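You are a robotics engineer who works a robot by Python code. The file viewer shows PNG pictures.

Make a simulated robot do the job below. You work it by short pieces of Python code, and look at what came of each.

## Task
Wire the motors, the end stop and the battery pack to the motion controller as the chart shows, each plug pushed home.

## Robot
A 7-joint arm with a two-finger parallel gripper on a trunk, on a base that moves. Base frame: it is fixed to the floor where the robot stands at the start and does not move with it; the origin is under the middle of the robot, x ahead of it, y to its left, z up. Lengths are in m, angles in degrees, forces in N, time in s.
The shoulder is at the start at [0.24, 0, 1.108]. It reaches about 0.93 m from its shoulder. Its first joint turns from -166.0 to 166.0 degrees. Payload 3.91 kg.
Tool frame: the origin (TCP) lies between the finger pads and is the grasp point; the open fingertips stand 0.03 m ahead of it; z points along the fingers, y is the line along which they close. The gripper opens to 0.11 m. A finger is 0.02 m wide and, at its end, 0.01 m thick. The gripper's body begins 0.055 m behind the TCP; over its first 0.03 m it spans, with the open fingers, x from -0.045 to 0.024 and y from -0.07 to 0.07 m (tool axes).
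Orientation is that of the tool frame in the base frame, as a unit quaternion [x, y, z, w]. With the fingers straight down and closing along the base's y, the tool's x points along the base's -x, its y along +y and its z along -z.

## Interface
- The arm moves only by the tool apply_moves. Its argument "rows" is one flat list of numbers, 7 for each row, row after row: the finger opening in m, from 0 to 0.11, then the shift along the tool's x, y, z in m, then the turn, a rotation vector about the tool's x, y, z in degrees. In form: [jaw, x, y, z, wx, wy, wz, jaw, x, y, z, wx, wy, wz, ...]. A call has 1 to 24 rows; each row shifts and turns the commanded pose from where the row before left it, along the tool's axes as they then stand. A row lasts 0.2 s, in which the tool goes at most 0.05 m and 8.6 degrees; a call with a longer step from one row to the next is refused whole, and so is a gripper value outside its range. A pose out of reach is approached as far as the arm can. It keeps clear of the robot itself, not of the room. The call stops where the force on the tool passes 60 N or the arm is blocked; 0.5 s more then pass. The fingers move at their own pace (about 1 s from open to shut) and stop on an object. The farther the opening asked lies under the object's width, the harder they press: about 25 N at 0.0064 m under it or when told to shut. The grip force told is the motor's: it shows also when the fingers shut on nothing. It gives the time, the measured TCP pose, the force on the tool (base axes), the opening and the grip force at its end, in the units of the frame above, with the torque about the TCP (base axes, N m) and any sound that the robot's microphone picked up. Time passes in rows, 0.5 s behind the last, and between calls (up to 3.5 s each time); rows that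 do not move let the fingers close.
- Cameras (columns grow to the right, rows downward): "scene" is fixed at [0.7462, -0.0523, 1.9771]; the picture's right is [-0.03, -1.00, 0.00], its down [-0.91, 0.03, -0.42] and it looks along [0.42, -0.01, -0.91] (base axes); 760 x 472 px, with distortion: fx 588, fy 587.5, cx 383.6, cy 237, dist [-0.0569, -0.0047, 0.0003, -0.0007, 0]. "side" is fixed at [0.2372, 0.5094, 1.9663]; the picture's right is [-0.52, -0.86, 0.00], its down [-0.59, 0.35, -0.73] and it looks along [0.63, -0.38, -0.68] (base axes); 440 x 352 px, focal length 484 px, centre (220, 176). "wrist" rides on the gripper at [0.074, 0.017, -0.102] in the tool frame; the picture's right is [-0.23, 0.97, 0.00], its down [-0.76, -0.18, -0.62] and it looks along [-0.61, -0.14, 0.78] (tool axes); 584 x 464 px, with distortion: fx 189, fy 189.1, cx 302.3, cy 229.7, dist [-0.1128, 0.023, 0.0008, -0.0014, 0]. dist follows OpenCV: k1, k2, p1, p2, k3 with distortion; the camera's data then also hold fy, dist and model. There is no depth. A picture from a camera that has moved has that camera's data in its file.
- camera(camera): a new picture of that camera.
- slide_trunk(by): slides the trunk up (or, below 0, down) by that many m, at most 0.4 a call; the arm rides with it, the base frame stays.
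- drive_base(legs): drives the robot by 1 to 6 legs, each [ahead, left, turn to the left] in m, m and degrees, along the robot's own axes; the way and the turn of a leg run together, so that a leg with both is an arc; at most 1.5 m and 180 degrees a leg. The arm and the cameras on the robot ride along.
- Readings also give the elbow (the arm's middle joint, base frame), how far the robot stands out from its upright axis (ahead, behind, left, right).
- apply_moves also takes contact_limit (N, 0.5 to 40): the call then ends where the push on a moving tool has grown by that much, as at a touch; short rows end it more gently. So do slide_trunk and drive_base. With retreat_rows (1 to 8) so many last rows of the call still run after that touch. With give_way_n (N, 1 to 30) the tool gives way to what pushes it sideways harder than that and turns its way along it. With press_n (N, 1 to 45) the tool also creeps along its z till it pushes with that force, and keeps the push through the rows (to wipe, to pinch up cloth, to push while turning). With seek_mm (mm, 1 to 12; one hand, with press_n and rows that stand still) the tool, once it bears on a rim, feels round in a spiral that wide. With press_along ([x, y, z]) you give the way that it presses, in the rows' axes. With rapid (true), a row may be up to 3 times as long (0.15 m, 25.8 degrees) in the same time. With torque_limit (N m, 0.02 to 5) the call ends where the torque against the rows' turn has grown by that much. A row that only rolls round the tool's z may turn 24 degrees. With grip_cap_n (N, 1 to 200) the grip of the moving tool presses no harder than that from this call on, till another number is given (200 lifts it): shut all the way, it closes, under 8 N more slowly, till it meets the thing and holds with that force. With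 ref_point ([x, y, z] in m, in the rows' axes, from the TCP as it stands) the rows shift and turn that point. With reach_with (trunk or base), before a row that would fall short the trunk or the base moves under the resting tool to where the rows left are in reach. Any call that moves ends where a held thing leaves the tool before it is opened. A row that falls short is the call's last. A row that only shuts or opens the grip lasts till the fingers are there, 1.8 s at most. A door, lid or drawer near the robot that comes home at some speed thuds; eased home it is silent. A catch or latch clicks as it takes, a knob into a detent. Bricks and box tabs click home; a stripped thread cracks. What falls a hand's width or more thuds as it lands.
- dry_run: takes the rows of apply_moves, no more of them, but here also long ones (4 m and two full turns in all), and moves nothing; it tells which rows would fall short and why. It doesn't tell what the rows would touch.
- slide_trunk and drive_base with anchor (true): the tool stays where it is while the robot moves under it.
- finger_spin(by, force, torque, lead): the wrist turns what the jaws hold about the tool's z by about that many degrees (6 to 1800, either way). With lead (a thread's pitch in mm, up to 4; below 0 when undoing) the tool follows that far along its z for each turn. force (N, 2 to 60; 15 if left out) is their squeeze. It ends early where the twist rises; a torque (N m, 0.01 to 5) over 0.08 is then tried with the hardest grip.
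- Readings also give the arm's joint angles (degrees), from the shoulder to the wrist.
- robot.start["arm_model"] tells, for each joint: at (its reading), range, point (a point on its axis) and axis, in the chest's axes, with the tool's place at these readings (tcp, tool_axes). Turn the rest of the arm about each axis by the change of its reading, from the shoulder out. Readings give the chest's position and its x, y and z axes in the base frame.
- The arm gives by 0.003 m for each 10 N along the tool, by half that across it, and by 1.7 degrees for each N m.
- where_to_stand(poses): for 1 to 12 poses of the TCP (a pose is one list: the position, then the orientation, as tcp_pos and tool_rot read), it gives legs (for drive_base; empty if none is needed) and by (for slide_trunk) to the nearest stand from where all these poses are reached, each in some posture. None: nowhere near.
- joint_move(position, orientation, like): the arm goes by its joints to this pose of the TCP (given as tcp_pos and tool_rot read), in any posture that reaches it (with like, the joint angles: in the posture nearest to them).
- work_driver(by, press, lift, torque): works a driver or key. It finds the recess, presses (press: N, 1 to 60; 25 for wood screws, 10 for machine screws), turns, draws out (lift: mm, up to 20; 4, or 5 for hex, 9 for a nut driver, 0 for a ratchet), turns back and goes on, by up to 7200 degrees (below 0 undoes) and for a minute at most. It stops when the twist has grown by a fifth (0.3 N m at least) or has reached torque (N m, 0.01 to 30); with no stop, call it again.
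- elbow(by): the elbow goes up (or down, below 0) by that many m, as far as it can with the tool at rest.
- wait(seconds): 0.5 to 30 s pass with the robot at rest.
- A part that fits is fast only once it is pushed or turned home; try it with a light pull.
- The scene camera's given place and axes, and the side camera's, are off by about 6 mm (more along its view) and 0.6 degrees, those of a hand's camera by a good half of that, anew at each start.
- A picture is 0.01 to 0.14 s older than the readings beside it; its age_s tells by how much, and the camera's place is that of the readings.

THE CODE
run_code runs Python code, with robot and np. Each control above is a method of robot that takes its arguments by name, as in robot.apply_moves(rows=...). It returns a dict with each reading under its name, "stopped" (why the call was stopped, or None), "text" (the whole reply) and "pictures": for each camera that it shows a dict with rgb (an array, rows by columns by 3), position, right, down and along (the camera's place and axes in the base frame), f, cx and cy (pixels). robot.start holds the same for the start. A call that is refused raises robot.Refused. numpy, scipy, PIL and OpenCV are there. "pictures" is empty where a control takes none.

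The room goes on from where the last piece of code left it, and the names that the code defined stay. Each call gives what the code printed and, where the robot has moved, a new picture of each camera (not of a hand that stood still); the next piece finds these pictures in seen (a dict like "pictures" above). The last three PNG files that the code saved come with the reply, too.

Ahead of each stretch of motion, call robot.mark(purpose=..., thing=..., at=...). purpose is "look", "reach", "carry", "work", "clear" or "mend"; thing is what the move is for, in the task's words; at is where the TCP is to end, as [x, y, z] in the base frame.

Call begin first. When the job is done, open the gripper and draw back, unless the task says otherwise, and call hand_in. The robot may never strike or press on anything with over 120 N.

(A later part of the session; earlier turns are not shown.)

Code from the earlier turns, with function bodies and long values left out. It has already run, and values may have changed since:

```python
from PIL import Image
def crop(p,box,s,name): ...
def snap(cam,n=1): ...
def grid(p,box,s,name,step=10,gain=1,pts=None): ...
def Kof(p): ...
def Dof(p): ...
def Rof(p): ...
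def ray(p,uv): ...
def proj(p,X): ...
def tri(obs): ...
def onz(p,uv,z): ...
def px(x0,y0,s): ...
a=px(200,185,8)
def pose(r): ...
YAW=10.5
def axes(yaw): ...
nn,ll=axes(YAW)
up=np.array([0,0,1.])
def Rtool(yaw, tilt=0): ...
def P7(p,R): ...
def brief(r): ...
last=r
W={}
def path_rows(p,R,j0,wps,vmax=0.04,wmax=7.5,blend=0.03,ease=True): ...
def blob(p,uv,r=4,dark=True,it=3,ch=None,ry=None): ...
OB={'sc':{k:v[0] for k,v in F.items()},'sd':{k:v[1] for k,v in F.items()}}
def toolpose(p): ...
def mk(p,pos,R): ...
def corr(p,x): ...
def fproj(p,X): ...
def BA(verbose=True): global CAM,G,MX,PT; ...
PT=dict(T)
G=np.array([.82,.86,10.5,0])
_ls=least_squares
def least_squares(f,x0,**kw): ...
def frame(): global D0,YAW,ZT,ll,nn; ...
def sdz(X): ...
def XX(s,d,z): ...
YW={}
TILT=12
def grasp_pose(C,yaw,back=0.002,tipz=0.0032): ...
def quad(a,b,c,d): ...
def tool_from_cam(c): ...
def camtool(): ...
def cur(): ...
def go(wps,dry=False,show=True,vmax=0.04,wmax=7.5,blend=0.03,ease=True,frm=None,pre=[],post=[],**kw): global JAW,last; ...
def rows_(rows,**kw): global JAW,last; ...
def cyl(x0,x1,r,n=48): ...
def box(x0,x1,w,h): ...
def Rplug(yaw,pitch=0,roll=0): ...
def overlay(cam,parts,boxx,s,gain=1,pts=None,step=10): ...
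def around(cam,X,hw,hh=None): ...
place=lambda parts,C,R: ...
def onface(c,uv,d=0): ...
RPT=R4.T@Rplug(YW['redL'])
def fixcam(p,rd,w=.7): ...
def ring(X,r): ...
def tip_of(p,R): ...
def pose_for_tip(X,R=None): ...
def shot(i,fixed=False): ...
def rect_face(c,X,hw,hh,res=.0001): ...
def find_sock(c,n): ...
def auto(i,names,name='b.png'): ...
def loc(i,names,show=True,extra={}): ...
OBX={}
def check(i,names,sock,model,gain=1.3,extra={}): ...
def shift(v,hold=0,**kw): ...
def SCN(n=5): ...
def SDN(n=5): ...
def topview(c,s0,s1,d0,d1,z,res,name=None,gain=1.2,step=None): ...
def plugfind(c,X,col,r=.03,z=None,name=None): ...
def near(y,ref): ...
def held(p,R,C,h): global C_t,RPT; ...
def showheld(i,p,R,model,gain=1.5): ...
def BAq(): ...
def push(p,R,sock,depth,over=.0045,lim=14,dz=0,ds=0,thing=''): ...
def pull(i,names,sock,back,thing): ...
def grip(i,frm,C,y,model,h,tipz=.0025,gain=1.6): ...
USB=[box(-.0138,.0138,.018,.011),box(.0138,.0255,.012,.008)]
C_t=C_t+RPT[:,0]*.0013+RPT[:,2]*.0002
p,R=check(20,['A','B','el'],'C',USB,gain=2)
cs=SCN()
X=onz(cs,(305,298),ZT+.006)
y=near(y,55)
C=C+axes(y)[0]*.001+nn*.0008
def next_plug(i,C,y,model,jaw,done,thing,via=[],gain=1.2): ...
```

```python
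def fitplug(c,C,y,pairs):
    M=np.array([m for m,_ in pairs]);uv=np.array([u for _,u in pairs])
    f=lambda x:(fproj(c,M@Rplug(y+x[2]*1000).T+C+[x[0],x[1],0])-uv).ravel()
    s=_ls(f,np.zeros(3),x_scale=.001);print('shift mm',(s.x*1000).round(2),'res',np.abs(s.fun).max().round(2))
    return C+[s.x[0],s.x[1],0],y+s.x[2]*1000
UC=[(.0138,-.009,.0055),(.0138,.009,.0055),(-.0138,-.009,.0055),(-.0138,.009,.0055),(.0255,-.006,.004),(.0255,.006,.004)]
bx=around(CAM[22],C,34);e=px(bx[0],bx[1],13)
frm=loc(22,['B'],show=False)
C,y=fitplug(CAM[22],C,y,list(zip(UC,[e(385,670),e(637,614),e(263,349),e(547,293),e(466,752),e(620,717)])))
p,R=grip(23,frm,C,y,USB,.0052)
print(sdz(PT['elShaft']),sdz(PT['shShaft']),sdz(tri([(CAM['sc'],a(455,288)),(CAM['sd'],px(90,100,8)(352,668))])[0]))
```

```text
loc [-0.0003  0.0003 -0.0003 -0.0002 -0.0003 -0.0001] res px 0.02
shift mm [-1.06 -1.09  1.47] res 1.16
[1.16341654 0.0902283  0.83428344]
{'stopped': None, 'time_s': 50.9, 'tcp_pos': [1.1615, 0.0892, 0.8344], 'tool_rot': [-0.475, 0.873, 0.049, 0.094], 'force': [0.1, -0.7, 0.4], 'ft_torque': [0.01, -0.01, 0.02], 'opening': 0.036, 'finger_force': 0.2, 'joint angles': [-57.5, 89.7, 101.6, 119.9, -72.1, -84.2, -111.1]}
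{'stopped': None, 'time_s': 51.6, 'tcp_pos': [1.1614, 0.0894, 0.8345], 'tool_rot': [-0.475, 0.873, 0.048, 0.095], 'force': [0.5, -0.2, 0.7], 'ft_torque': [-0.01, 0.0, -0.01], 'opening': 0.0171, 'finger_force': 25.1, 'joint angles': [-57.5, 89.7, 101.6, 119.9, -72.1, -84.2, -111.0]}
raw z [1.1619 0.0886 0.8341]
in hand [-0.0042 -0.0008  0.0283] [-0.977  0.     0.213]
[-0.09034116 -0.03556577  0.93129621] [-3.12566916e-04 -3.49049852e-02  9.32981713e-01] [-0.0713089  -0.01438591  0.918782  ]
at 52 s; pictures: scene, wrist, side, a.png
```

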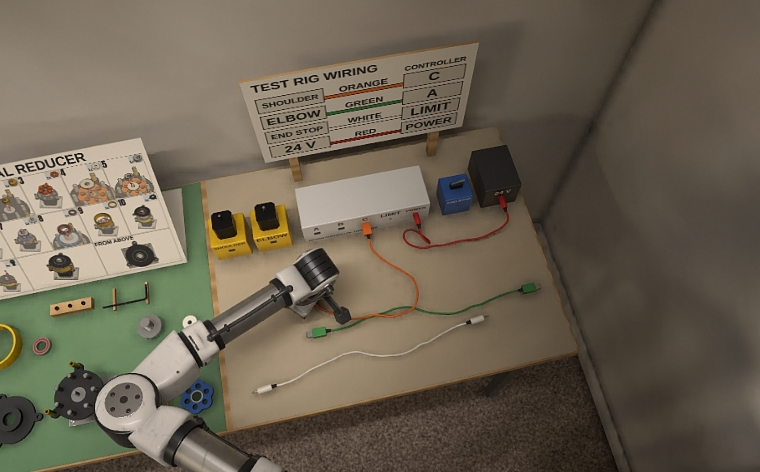

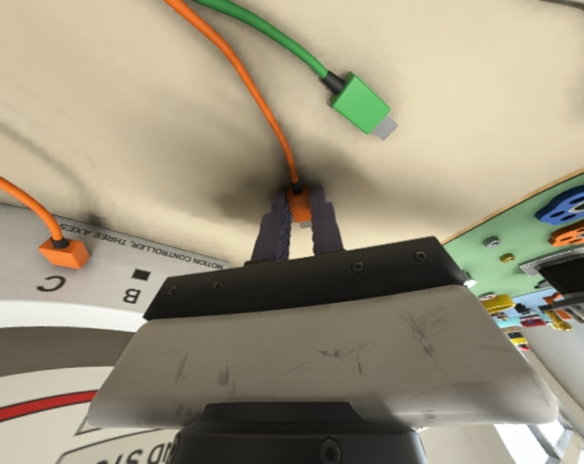

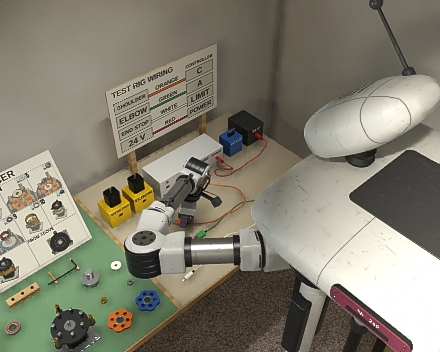

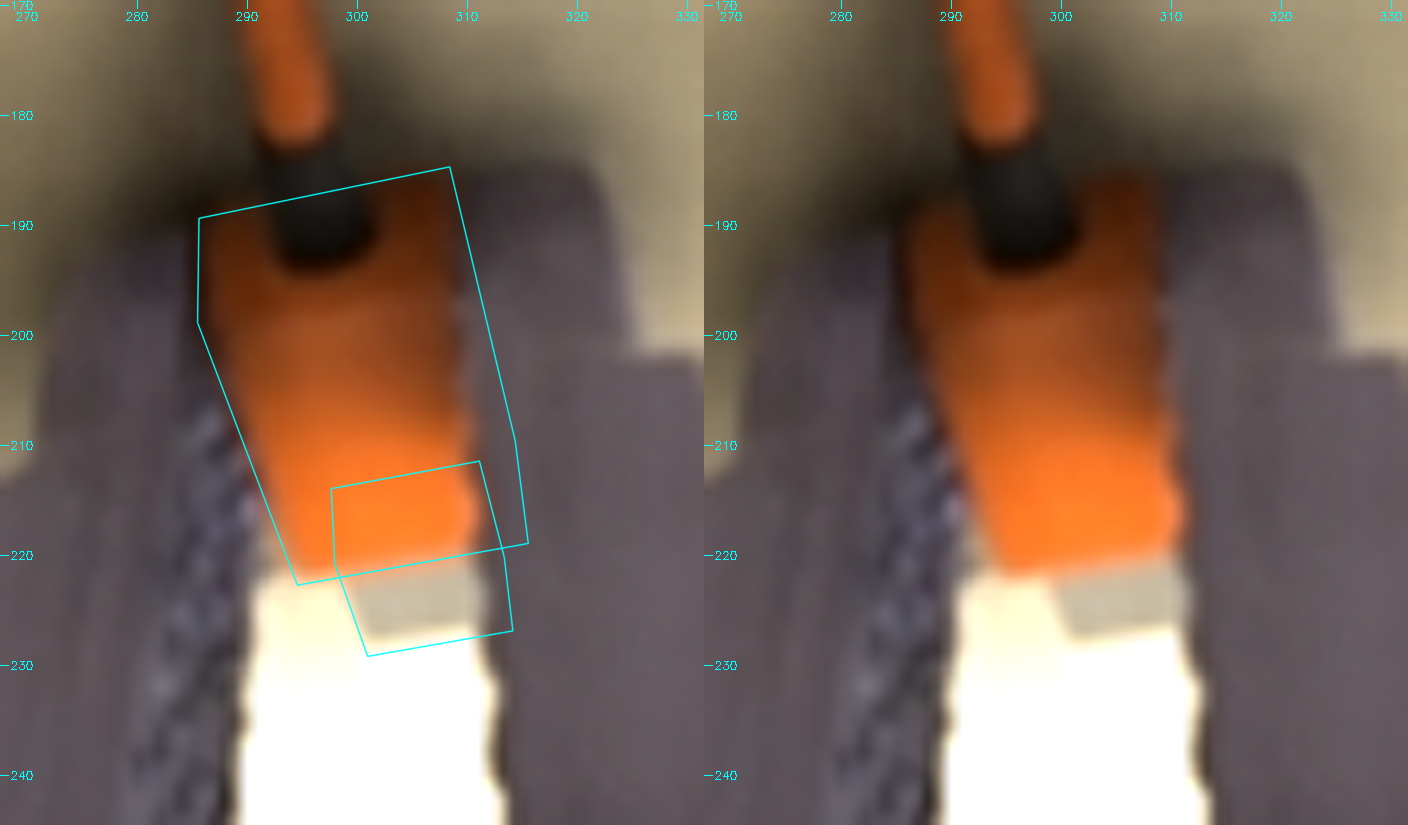

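```python
pt,Rt=pose_for_tip(np.r_[PT['sh'][:2],G[1]]-nn*.009)
robot.mark(purpose='carry',thing='orange cable plug to the shoulder motor',at=list(pt))
go([(p+up*.035,R,0),(pt-nn*.025-ll*.006,Rtool(YAW+5,TILT),0),(pt,Rt,0)],frm=(p,R),vmax=.035,blend=.02)
p,R=check(24,['el','A','B'],'sh',USB,gain=1.4)
```

```text
{'stopped': None, 'time_s': 54.0, 'tcp_pos': [1.2237, 0.2458, 0.8654], 'tool_rot': [-0.101, 0.989, 0.008, 0.106], 'force': [-0.2, 0.1, -0.5], 'ft_torque': [0.01, -0.03, -0.01], 'opening': 0.0171, 'finger_force': 24.2, 'joint angles': [-67.3, 91.3, 97.4, 99.3, -83.3, -72.3, -34.4]}
loc [0.0003 0.0002 0.0007 0.0001 0.0004 0.0006] res px 0.22
tip - socket (s,d,z) mm [-0.27  8.63 -1.6 ] axis [ 0.0043  1.     -0.0027]
at 54 s; pictures: scene, wrist, side, b.png, a.png
```

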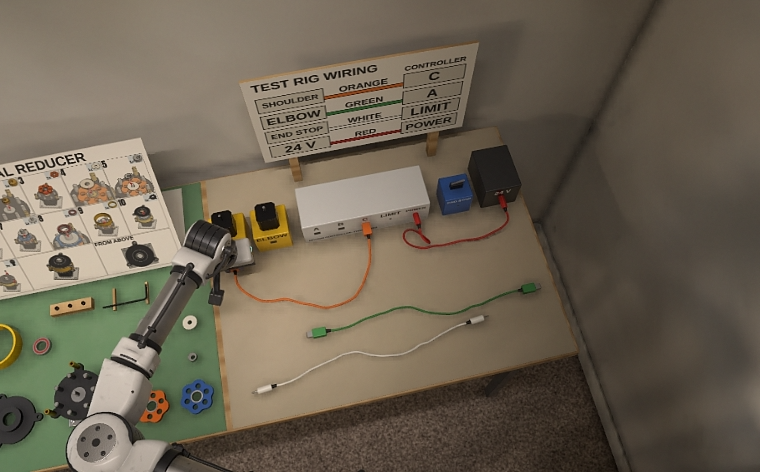

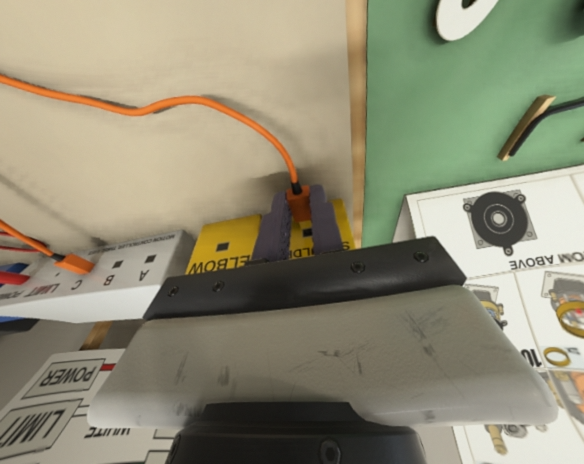

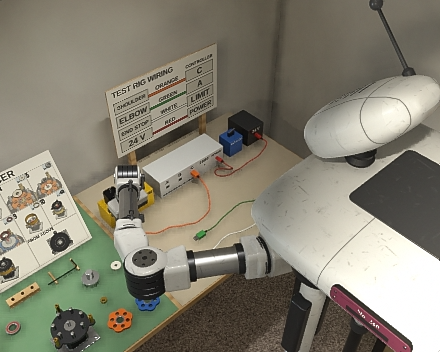

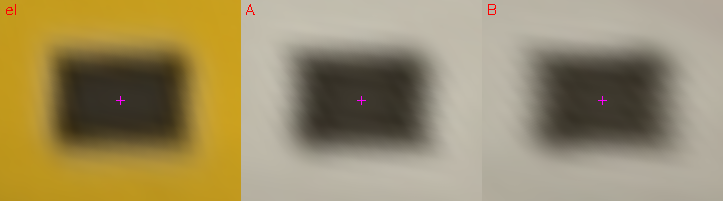

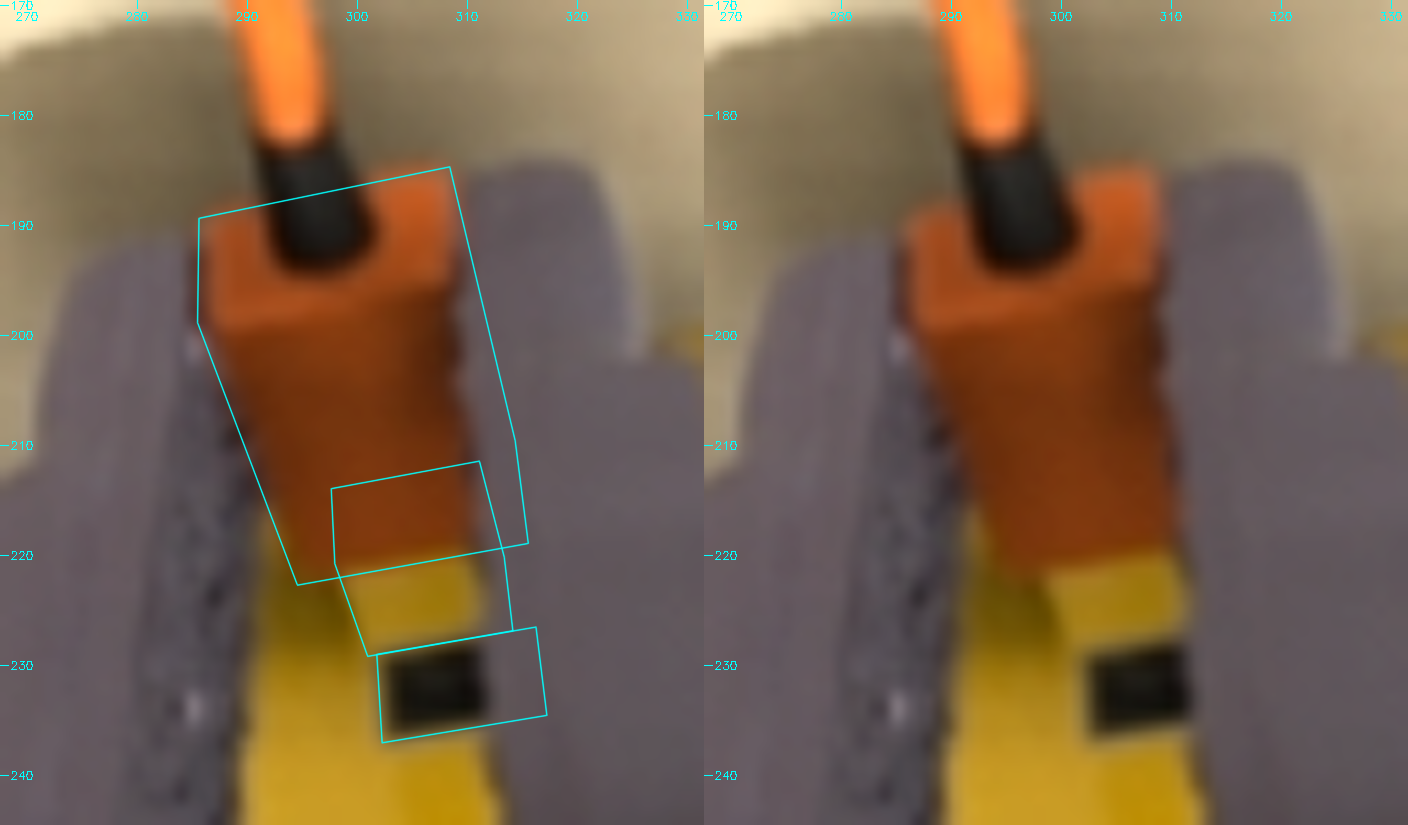

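```python
C_t=C_t-RPT[:,0]*.0004
push(p,R,'sh',.0117,over=.0042,dz=.0001,thing='orange cable plug into the shoulder motor')
p,R=check(25,['el','A','B'],'sh',USB,gain=2)
```

```text
{'stopped': None, 'time_s': 56.7, 'tcp_pos': [1.2435, 0.2498, 0.8694], 'tool_rot': [-0.101, 0.99, 0.009, 0.098], 'force': [-12.5, -1.3, 0.5], 'ft_torque': [-0.02, 0.25, 0.01], 'opening': 0.0171, 'finger_force': 25.0, 'joint angles': [-64.1, 90.9, 96.6, 94.2, -84.5, -73.7, -32.3]}
heard snap
loc [-0.     -0.0005  0.0009  0.0003  0.0004  0.0007] res px 0.21
tip - socket (s,d,z) mm [ -0.29 -10.55   0.98] axis [ 0.005   0.9998 -0.0173]
at 57 s; pictures: scene, wrist, side, b.png, a.png
```

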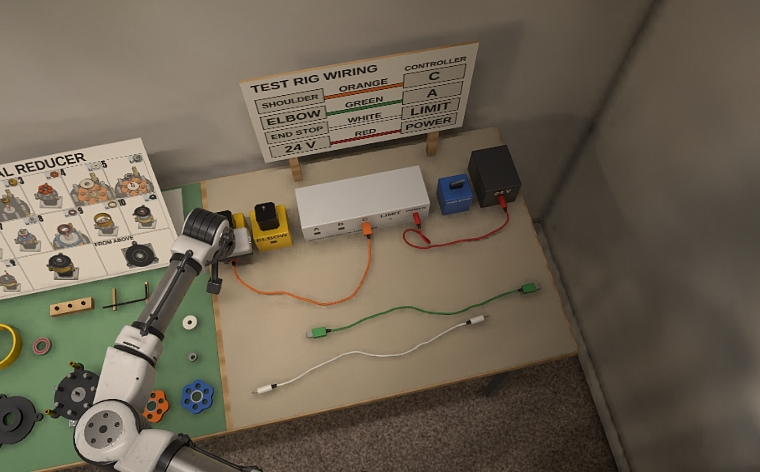

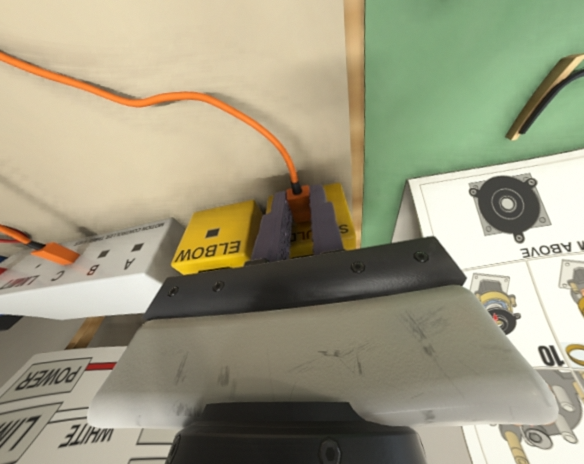

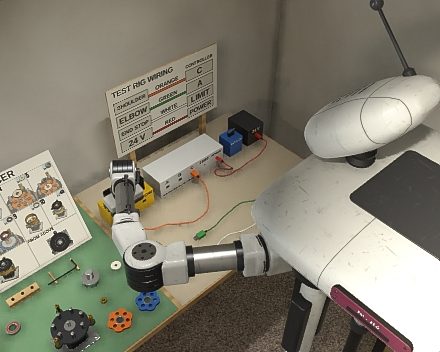

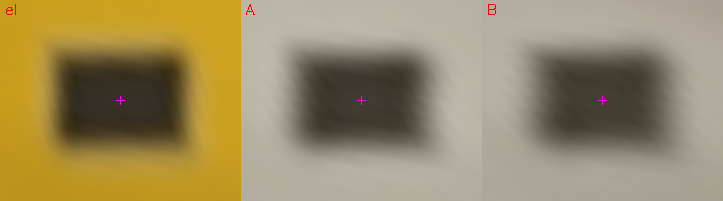

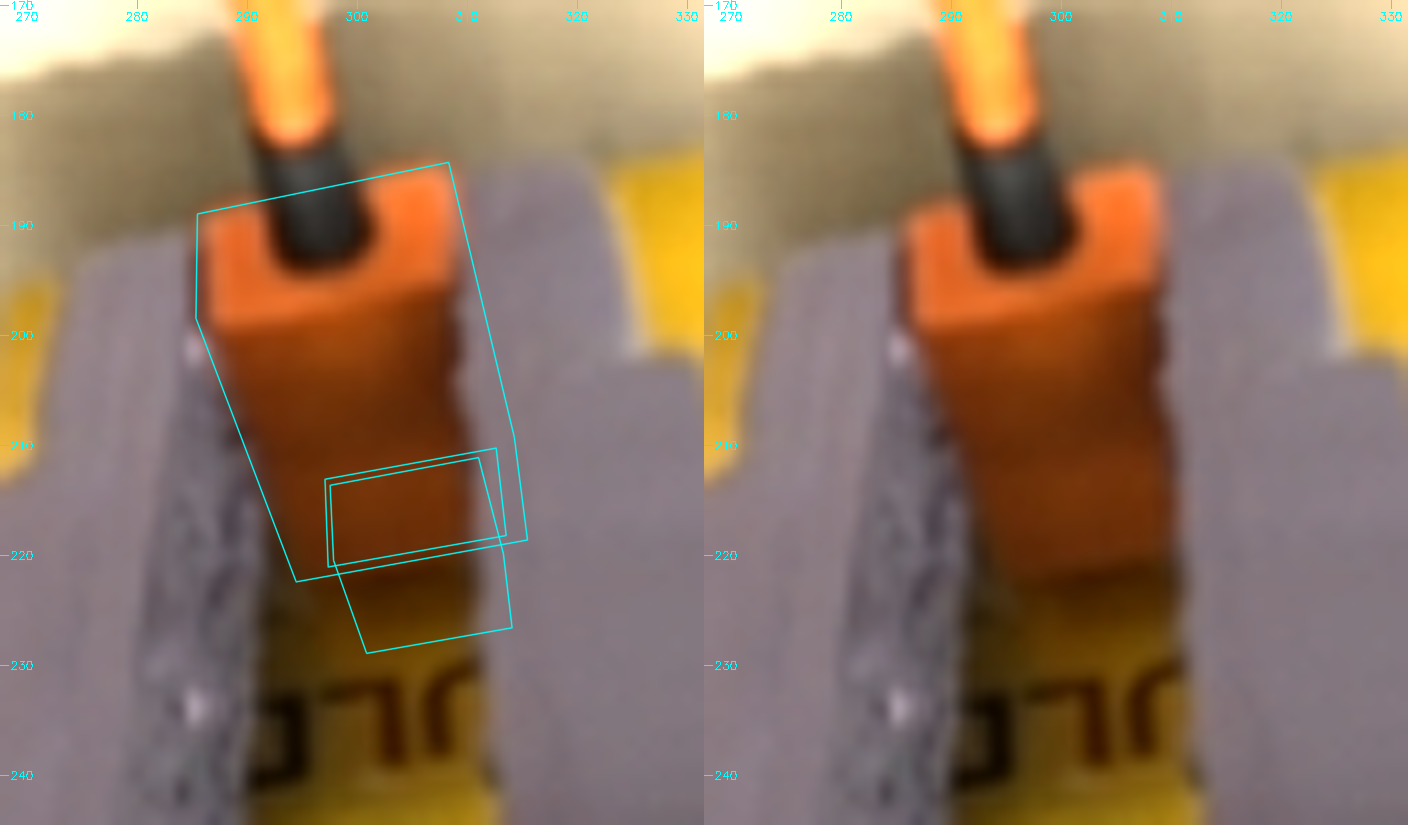

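```python
pull(26,['el','A','B'],'sh',.0066,'the orange plug in the shoulder motor')
cs=SCN()
C,y=plugfind(cs,PT['grL'],'g');y=YW['grL'];C=C+nn*.001;C[2]=ZT+.0055
p,R=tool_from_cam(CAM[26]);dep=(tip_of(p,R)-PT['sh'])@nn
if dep>.0098 and np.array(last['mean force'])@nn>1.2:
    frm=next_plug(27,C,y,USB,.036,'orange cable plug in the shoulder motor','green cable, plug for the elbow motor')
```

```text
{'stopped': None, 'time_s': 57.3, 'tcp_pos': [1.2428, 0.25, 0.8675], 'tool_rot': [-0.101, 0.989, 0.009, 0.107], 'force': [4.0, 0.1, -1.6], 'ft_torque': [0.04, -0.04, 0.0], 'opening': 0.0171, 'finger_force': 24.8, 'joint angles': [-64.9, 90.7, 96.5, 95.4, -83.6, -72.9, -32.8]}
pull N 3.0 [ 2.94  0.62 -0.55] None
loc [-0.0002  0.0002  0.0005  0.      0.0001  0.0007] res px 0.2
tip - socket [ -0.23 -10.39   1.09]
plug [-0.1501  0.2089  0.8084] yaw 100.1 size [0.0192 0.0284]
{'stopped': None, 'time_s': 58.5, 'tcp_pos': [1.2427, 0.2511, 0.8679], 'tool_rot': [-0.101, 0.989, 0.009, 0.107], 'force': [0.2, 0.5, 0.7], 'ft_torque': [-0.02, -0.03, 0.01], 'opening': 0.0361, 'finger_force': 0.0, 'joint angles': [-65.0, 90.6, 96.4, 95.5, -83.5, -72.9, -32.9]}
{'stopped': None, 'time_s': 61.8, 'tcp_pos': [1.0936, 0.0591, 0.8605], 'tool_rot': [0.759, -0.643, -0.081, -0.066], 'force': [0.0, 0.1, -0.6], 'ft_torque': [0.02, 0.0, 0.0], 'opening': 0.0361, 'finger_force': 0.1, 'joint angles': [-56.8, 94.1, 99.3, 128.1, -83.6, -91.6, -160.4]}
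at 62 s; pictures: scene, wrist, side, a.png
```

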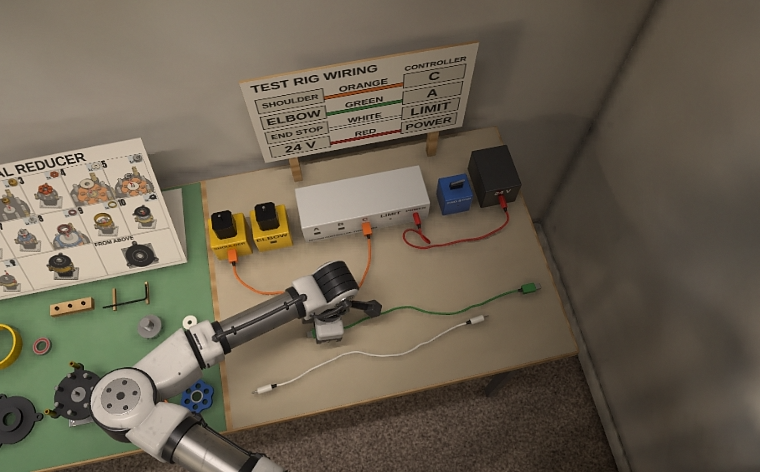

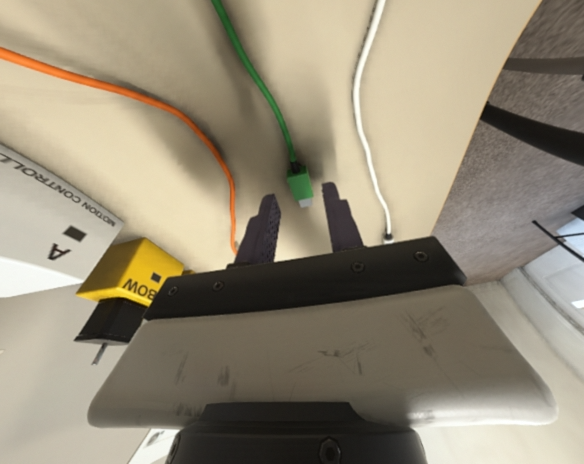

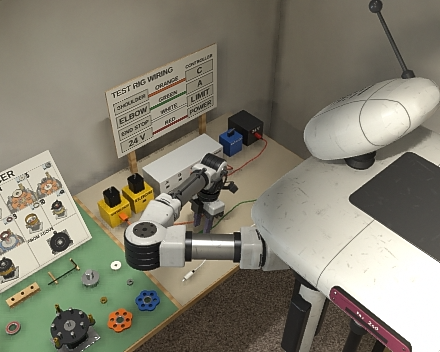

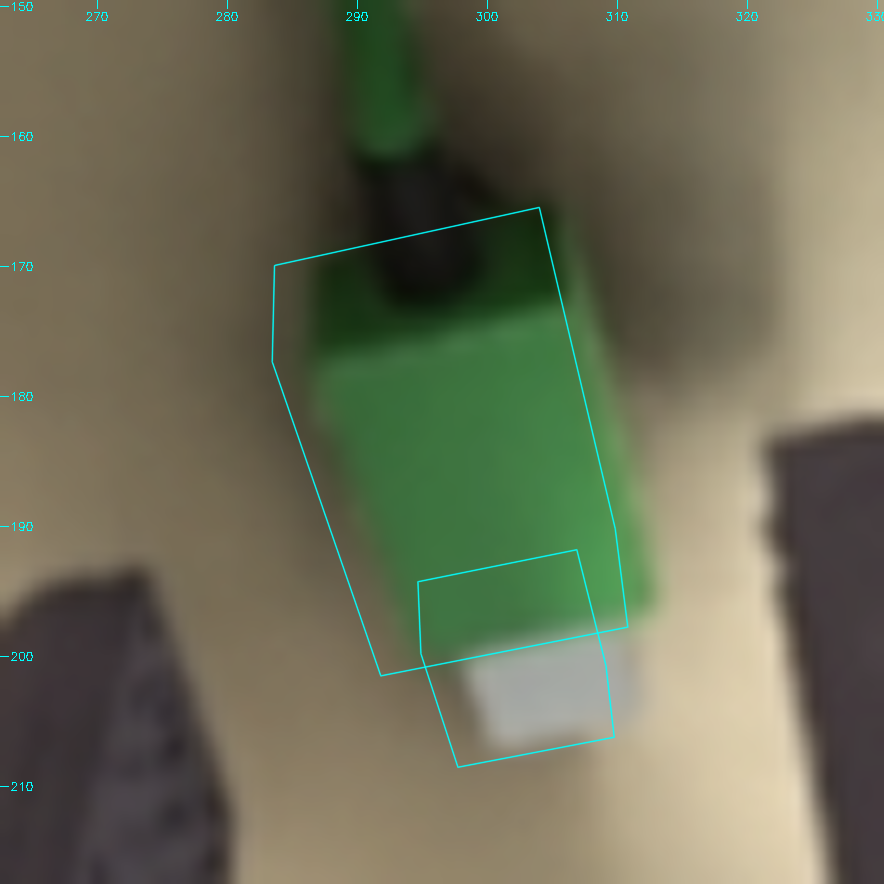

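```python
bx=around(CAM[27],C,34);e=px(bx[0],bx[1],13)
frm=loc(27,['A','el'],show=False)
C,y=fitplug(CAM[27],C,y,list(zip(UC,[e(414,664),e(660,615),e(308,363),e(587,305),e(489,751),e(645,720)])))
p,R=grip(28,frm,C,y,USB,.0052)
p,R=loc(28,['A'],show=False);held(p,R,C,.0052);showheld(28,p,R,USB)
```

```text
loc [-0.0008  0.0004 -0.0008 -0.0007 -0.0008  0.0002] res px 0.11
shift mm [-1.35 -0.1   0.36] res 0.8
[1.09358193 0.05942488 0.83428344]
{'stopped': None, 'time_s': 63.2, 'tcp_pos': [1.093, 0.0622, 0.8338], 'tool_rot': [0.758, -0.644, -0.083, -0.068], 'force': [0.3, 0.0, 0.0], 'ft_torque': [0.03, -0.03, 0.03], 'opening': 0.0361, 'finger_force': 0.6, 'joint angles': [-56.5, 92.0, 102.7, 127.5, -79.8, -90.3, -160.4]}
{'stopped': None, 'time_s': 64.0, 'tcp_pos': [1.093, 0.0622, 0.834], 'tool_rot': [0.758, -0.644, -0.082, -0.068], 'force': [-0.6, 0.1, 0.8], 'ft_torque': [0.0, 0.02, -0.03], 'opening': 0.017, 'finger_force': 25.4, 'joint angles': [-56.6, 92.0, 102.7, 127.5, -79.9, -90.3, -160.4]}
raw z [1.0933 0.0607 0.8334]
in hand [-0.0002 -0.0001  0.0268] [-0.977  0.     0.211]
loc [-0.0008 -0.0008 -0.0011  0.0002 -0.0008  0.0004] res px 0.03
in hand [-0.0017  0.0004  0.0272] [-0.977  0.     0.211]
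at 64 s; pictures: scene, wrist, side, a.png
```

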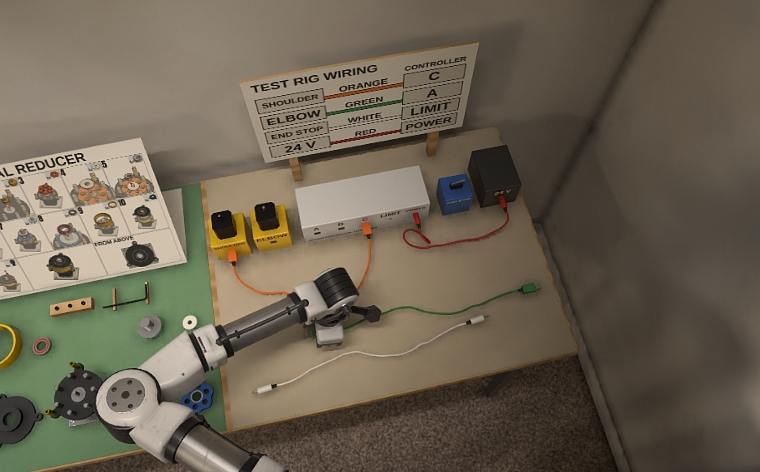

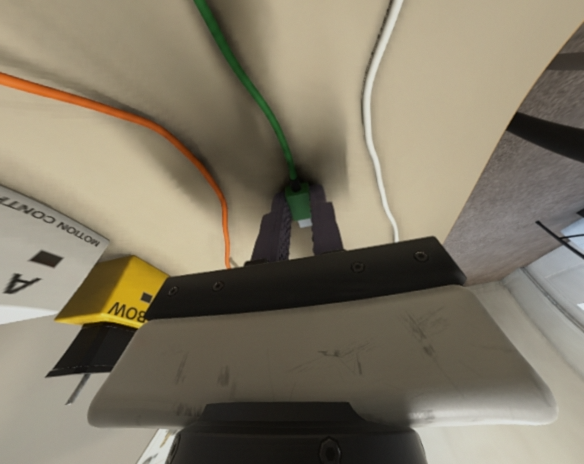

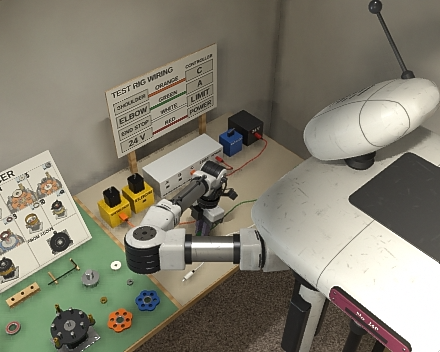

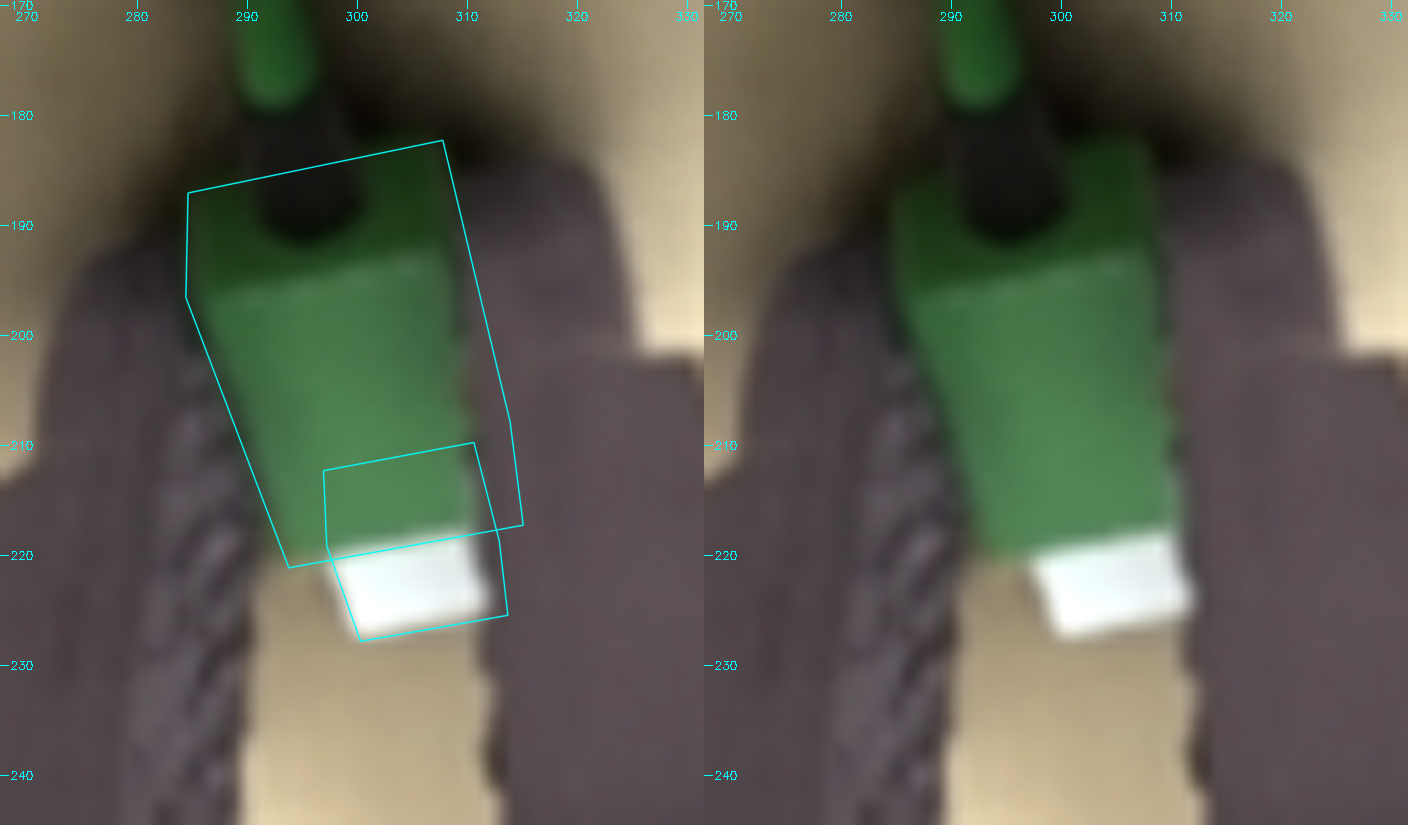

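```python
C_t=C_t-RPT[:,2]*.0005
pt,Rt=pose_for_tip(PT['el']-nn*.008)
robot.mark(purpose='carry',thing='green cable plug to the elbow motor',at=list(pt))
go([(p+up*.04,R,0),(pt-nn*.03-ll*.004+up*.003,Rtool(YAW+7,TILT),0),(pt,Rt,0)],frm=(p,R),vmax=.03,blend=.02)
p,R=check(29,['A','B'],'el',USB,gain=1.4)
```

```text
{'stopped': None, 'time_s': 67.5, 'tcp_pos': [1.2426, 0.1591, 0.8681], 'tool_rot': [-0.099, 0.989, 0.011, 0.108], 'force': [0.0, 0.5, 0.3], 'ft_torque': [0.0, -0.02, 0.02], 'opening': 0.017, 'finger_force': 24.9, 'joint angles': [-59.5, 93.7, 97.9, 103.8, -82.6, -72.7, -46.9]}
loc [ 0.0002 -0.0006 -0.0003  0.0002 -0.0001  0.0002] res px 0.09
tip - socket (s,d,z) mm [ 0.8  10.59  0.73] axis [0.0027 1.     0.0032]
at 68 s; pictures: scene, wrist, side, b.png, a.png
```

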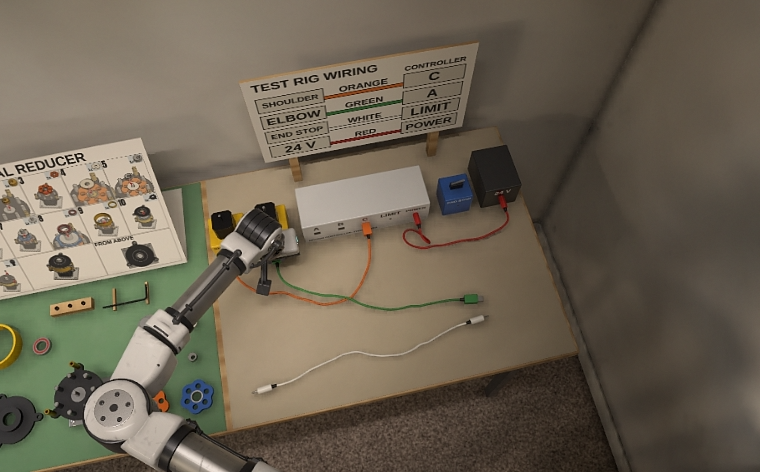

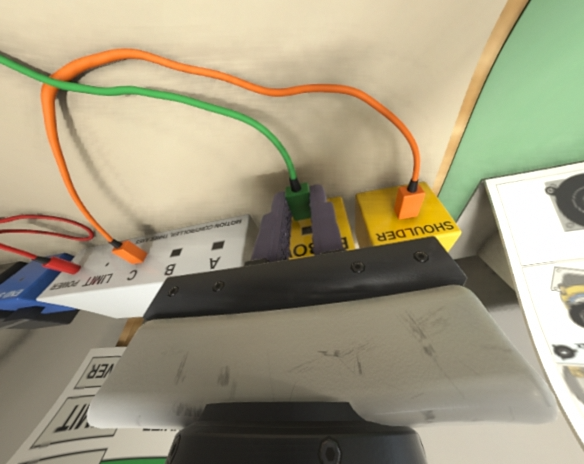

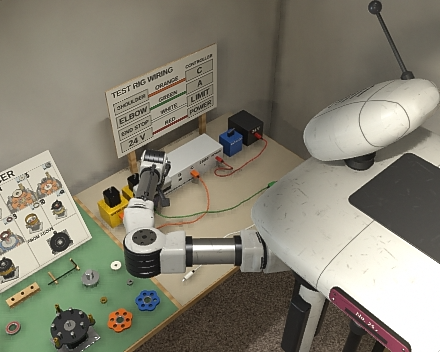

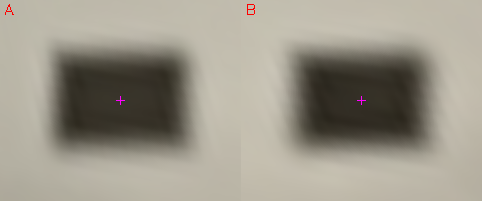

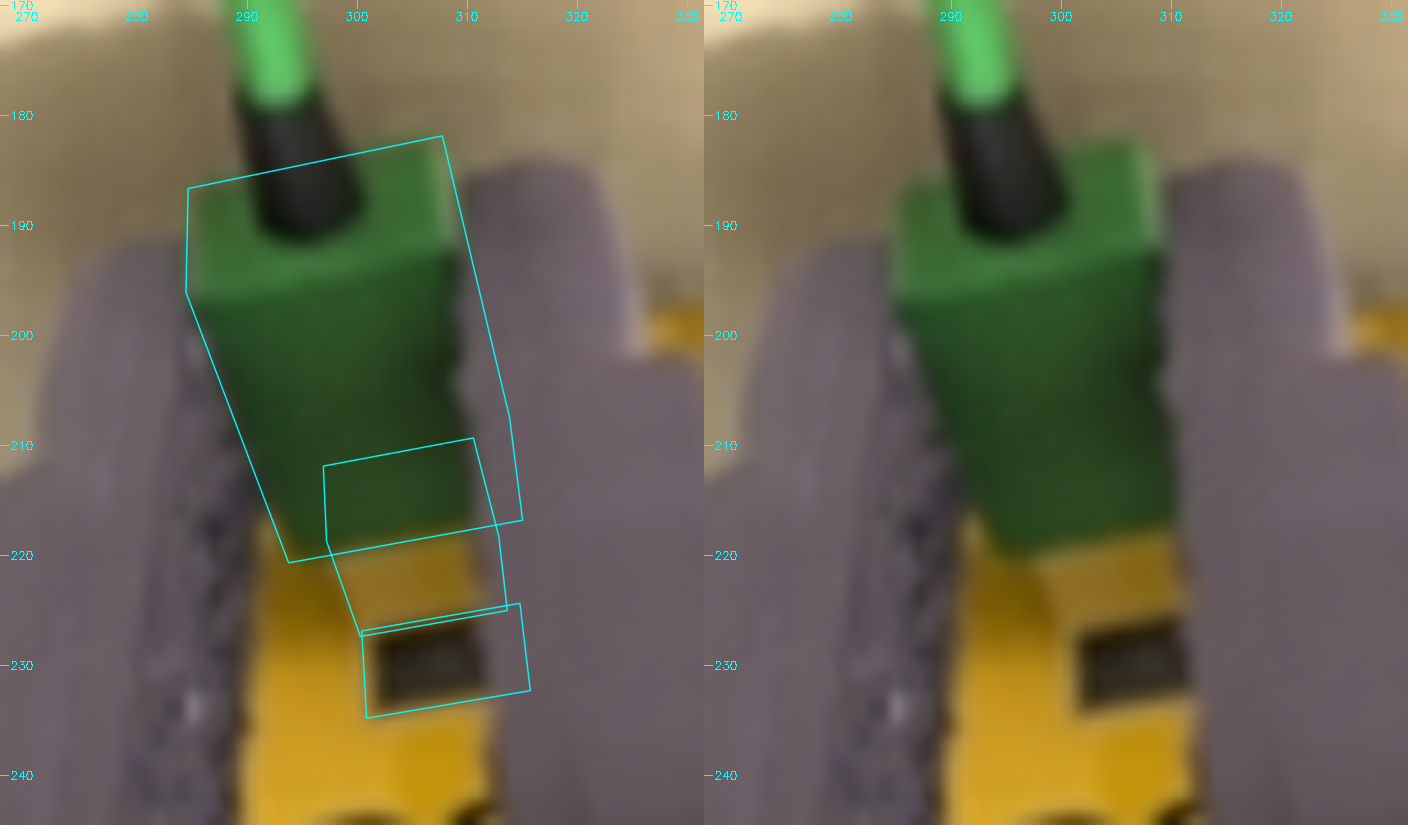

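```python
push(p,R,'el',.0117,over=.004,dz=0,ds=.0004,thing='green cable plug into the elbow motor')
p,R=check(30,['A','B'],'el',USB,gain=2)
```

```text
{'stopped': None, 'time_s': 70.5, 'tcp_pos': [1.2644, 0.1638, 0.8671], 'tool_rot': [-0.1, 0.99, 0.01, 0.103], 'force': [-11.6, -2.8, 2.2], 'ft_torque': [-0.11, 0.27, -0.07], 'opening': 0.017, 'finger_force': 25.0, 'joint angles': [-56.4, 93.1, 98.0, 98.1, -83.8, -72.9, -44.1]}
heard snap
loc [ 0.0004 -0.0002 -0.0002  0.     -0.     -0.    ] res px 0.06
tip - socket (s,d,z) mm [  0.78 -12.05  -0.21] axis [-4.0e-04  1.0e+00 -4.6e-03]
at 71 s; pictures: scene, wrist, side, b.png, a.png
```

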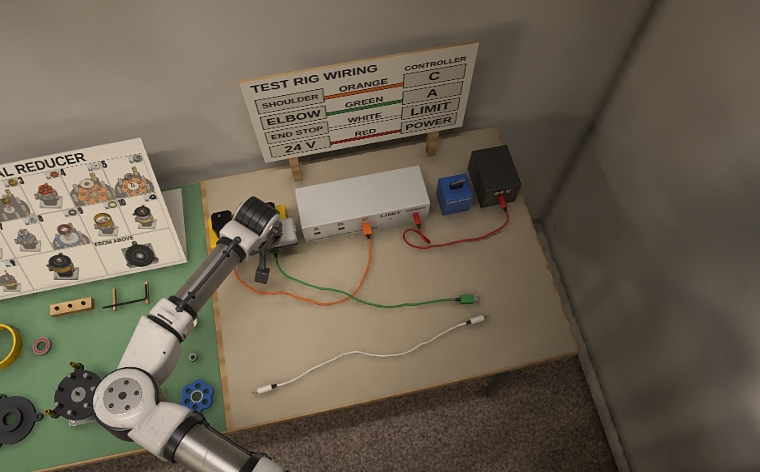

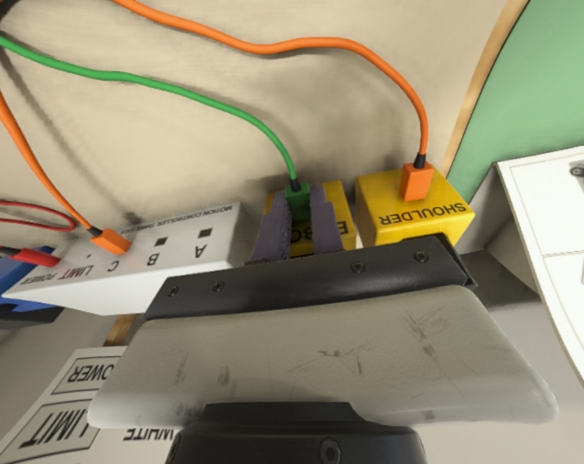

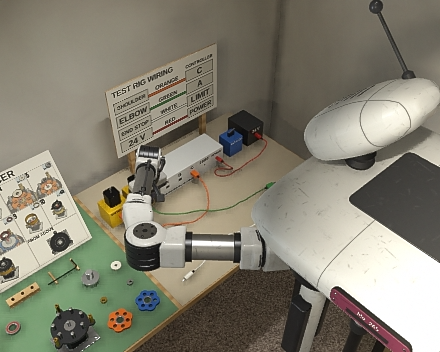

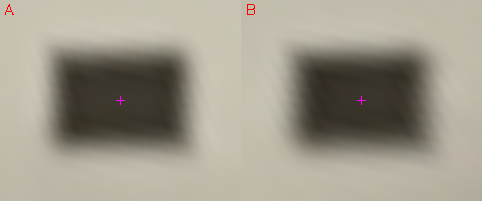

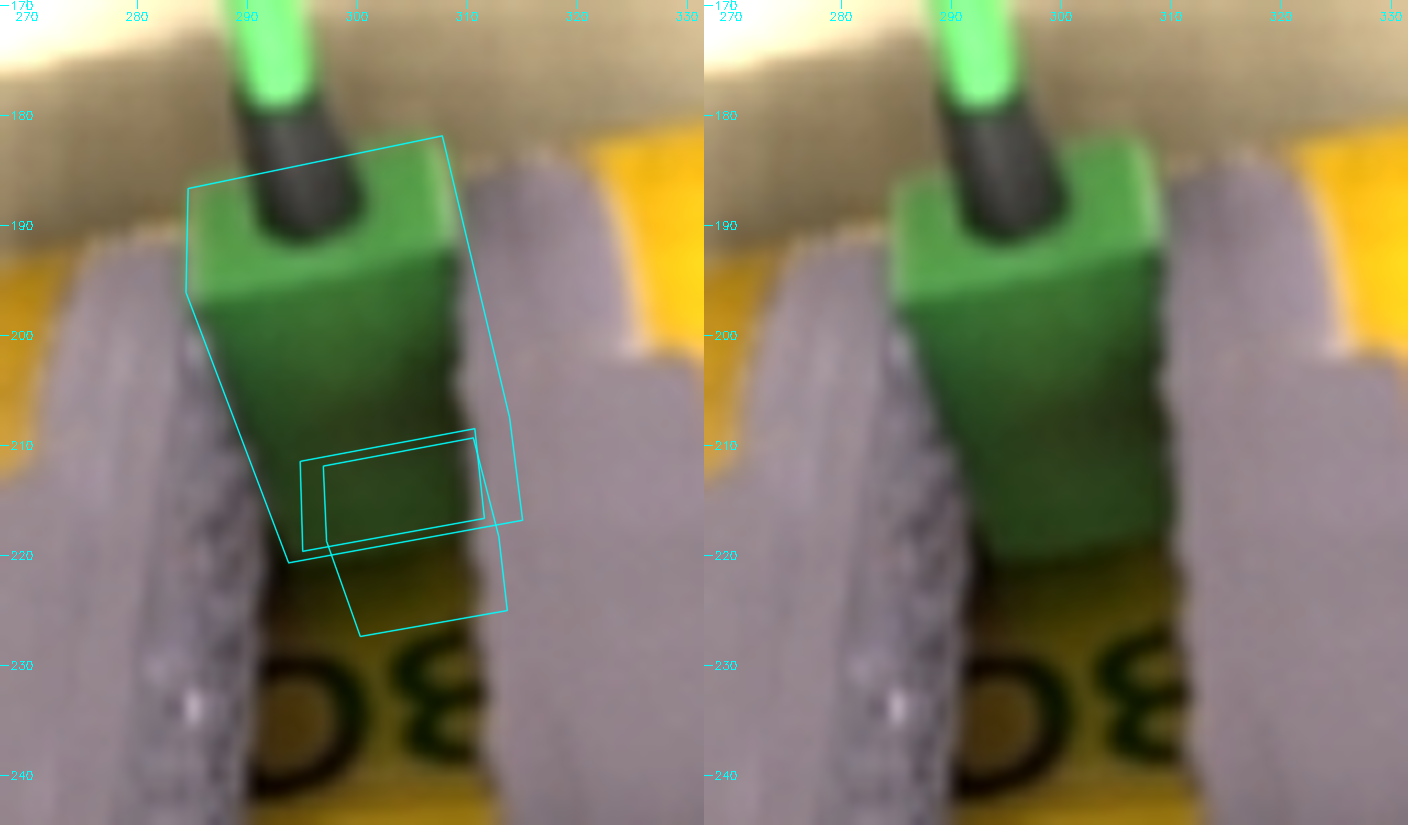

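```python
pull(31,['A','B'],'el',.0062,'the green plug in the elbow motor')
cs=SCN()
C,y=plugfind(cs,onz(cs,(467,299),ZT+.006),'g',name='b.png');y=near(y,-90);C=C+nn*.0005;C[2]=ZT+.0055
p,R=tool_from_cam(CAM[31]);dep=(tip_of(p,R)-PT['el'])@nn
if dep>.011 and np.array(last['mean force'])@nn>1.2:
    frm=next_plug(32,C,y,USB,.034,'green cable plug in the elbow motor','green cable, plug for A')
```

```text
{'stopped': None, 'time_s': 71.2, 'tcp_pos': [1.264, 0.1637, 0.8668], 'tool_rot': [-0.099, 0.989, 0.009, 0.109], 'force': [5.3, -0.2, -1.3], 'ft_torque': [-0.01, -0.04, -0.05], 'opening': 0.017, 'finger_force': 25.2, 'joint angles': [-56.9, 93.0, 97.9, 99.1, -82.9, -72.4, -44.7]}
pull N 3.49 [ 3.55  0.06 -0.6 ] None
loc [ 0.0002  0.     -0.0002 -0.     -0.0001 -0.0001] res px 0.05
tip - socket [  0.94 -11.76   0.02]
plug [-0.4653  0.2058  0.8084] yaw 92.9 size [0.0193 0.0283]
{'stopped': None, 'time_s': 72.4, 'tcp_pos': [1.2635, 0.1635, 0.8672], 'tool_rot': [-0.099, 0.989, 0.009, 0.109], 'force': [0.3, -0.5, 0.2], 'ft_torque': [0.01, 0.01, 0.01], 'opening': 0.034, 'finger_force': 0.1, 'joint angles': [-57.0, 93.0, 97.9, 99.2, -82.9, -72.4, -44.7]}
{'stopped': None, 'time_s': 76.1, 'tcp_pos': [1.1589, -0.2339, 0.8599], 'tool_rot': [0.682, 0.724, -0.073, 0.074], 'force': [0.4, 0.2, -0.7], 'ft_torque': [0.0, -0.06, 0.0], 'opening': 0.034, 'finger_force': 0.1, 'joint angles': [-21.4, 89.2, 95.6, 110.1, -89.5, -73.3, 8.8]}
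at 76 s; pictures: scene, wrist, side, b.png, a.png
```

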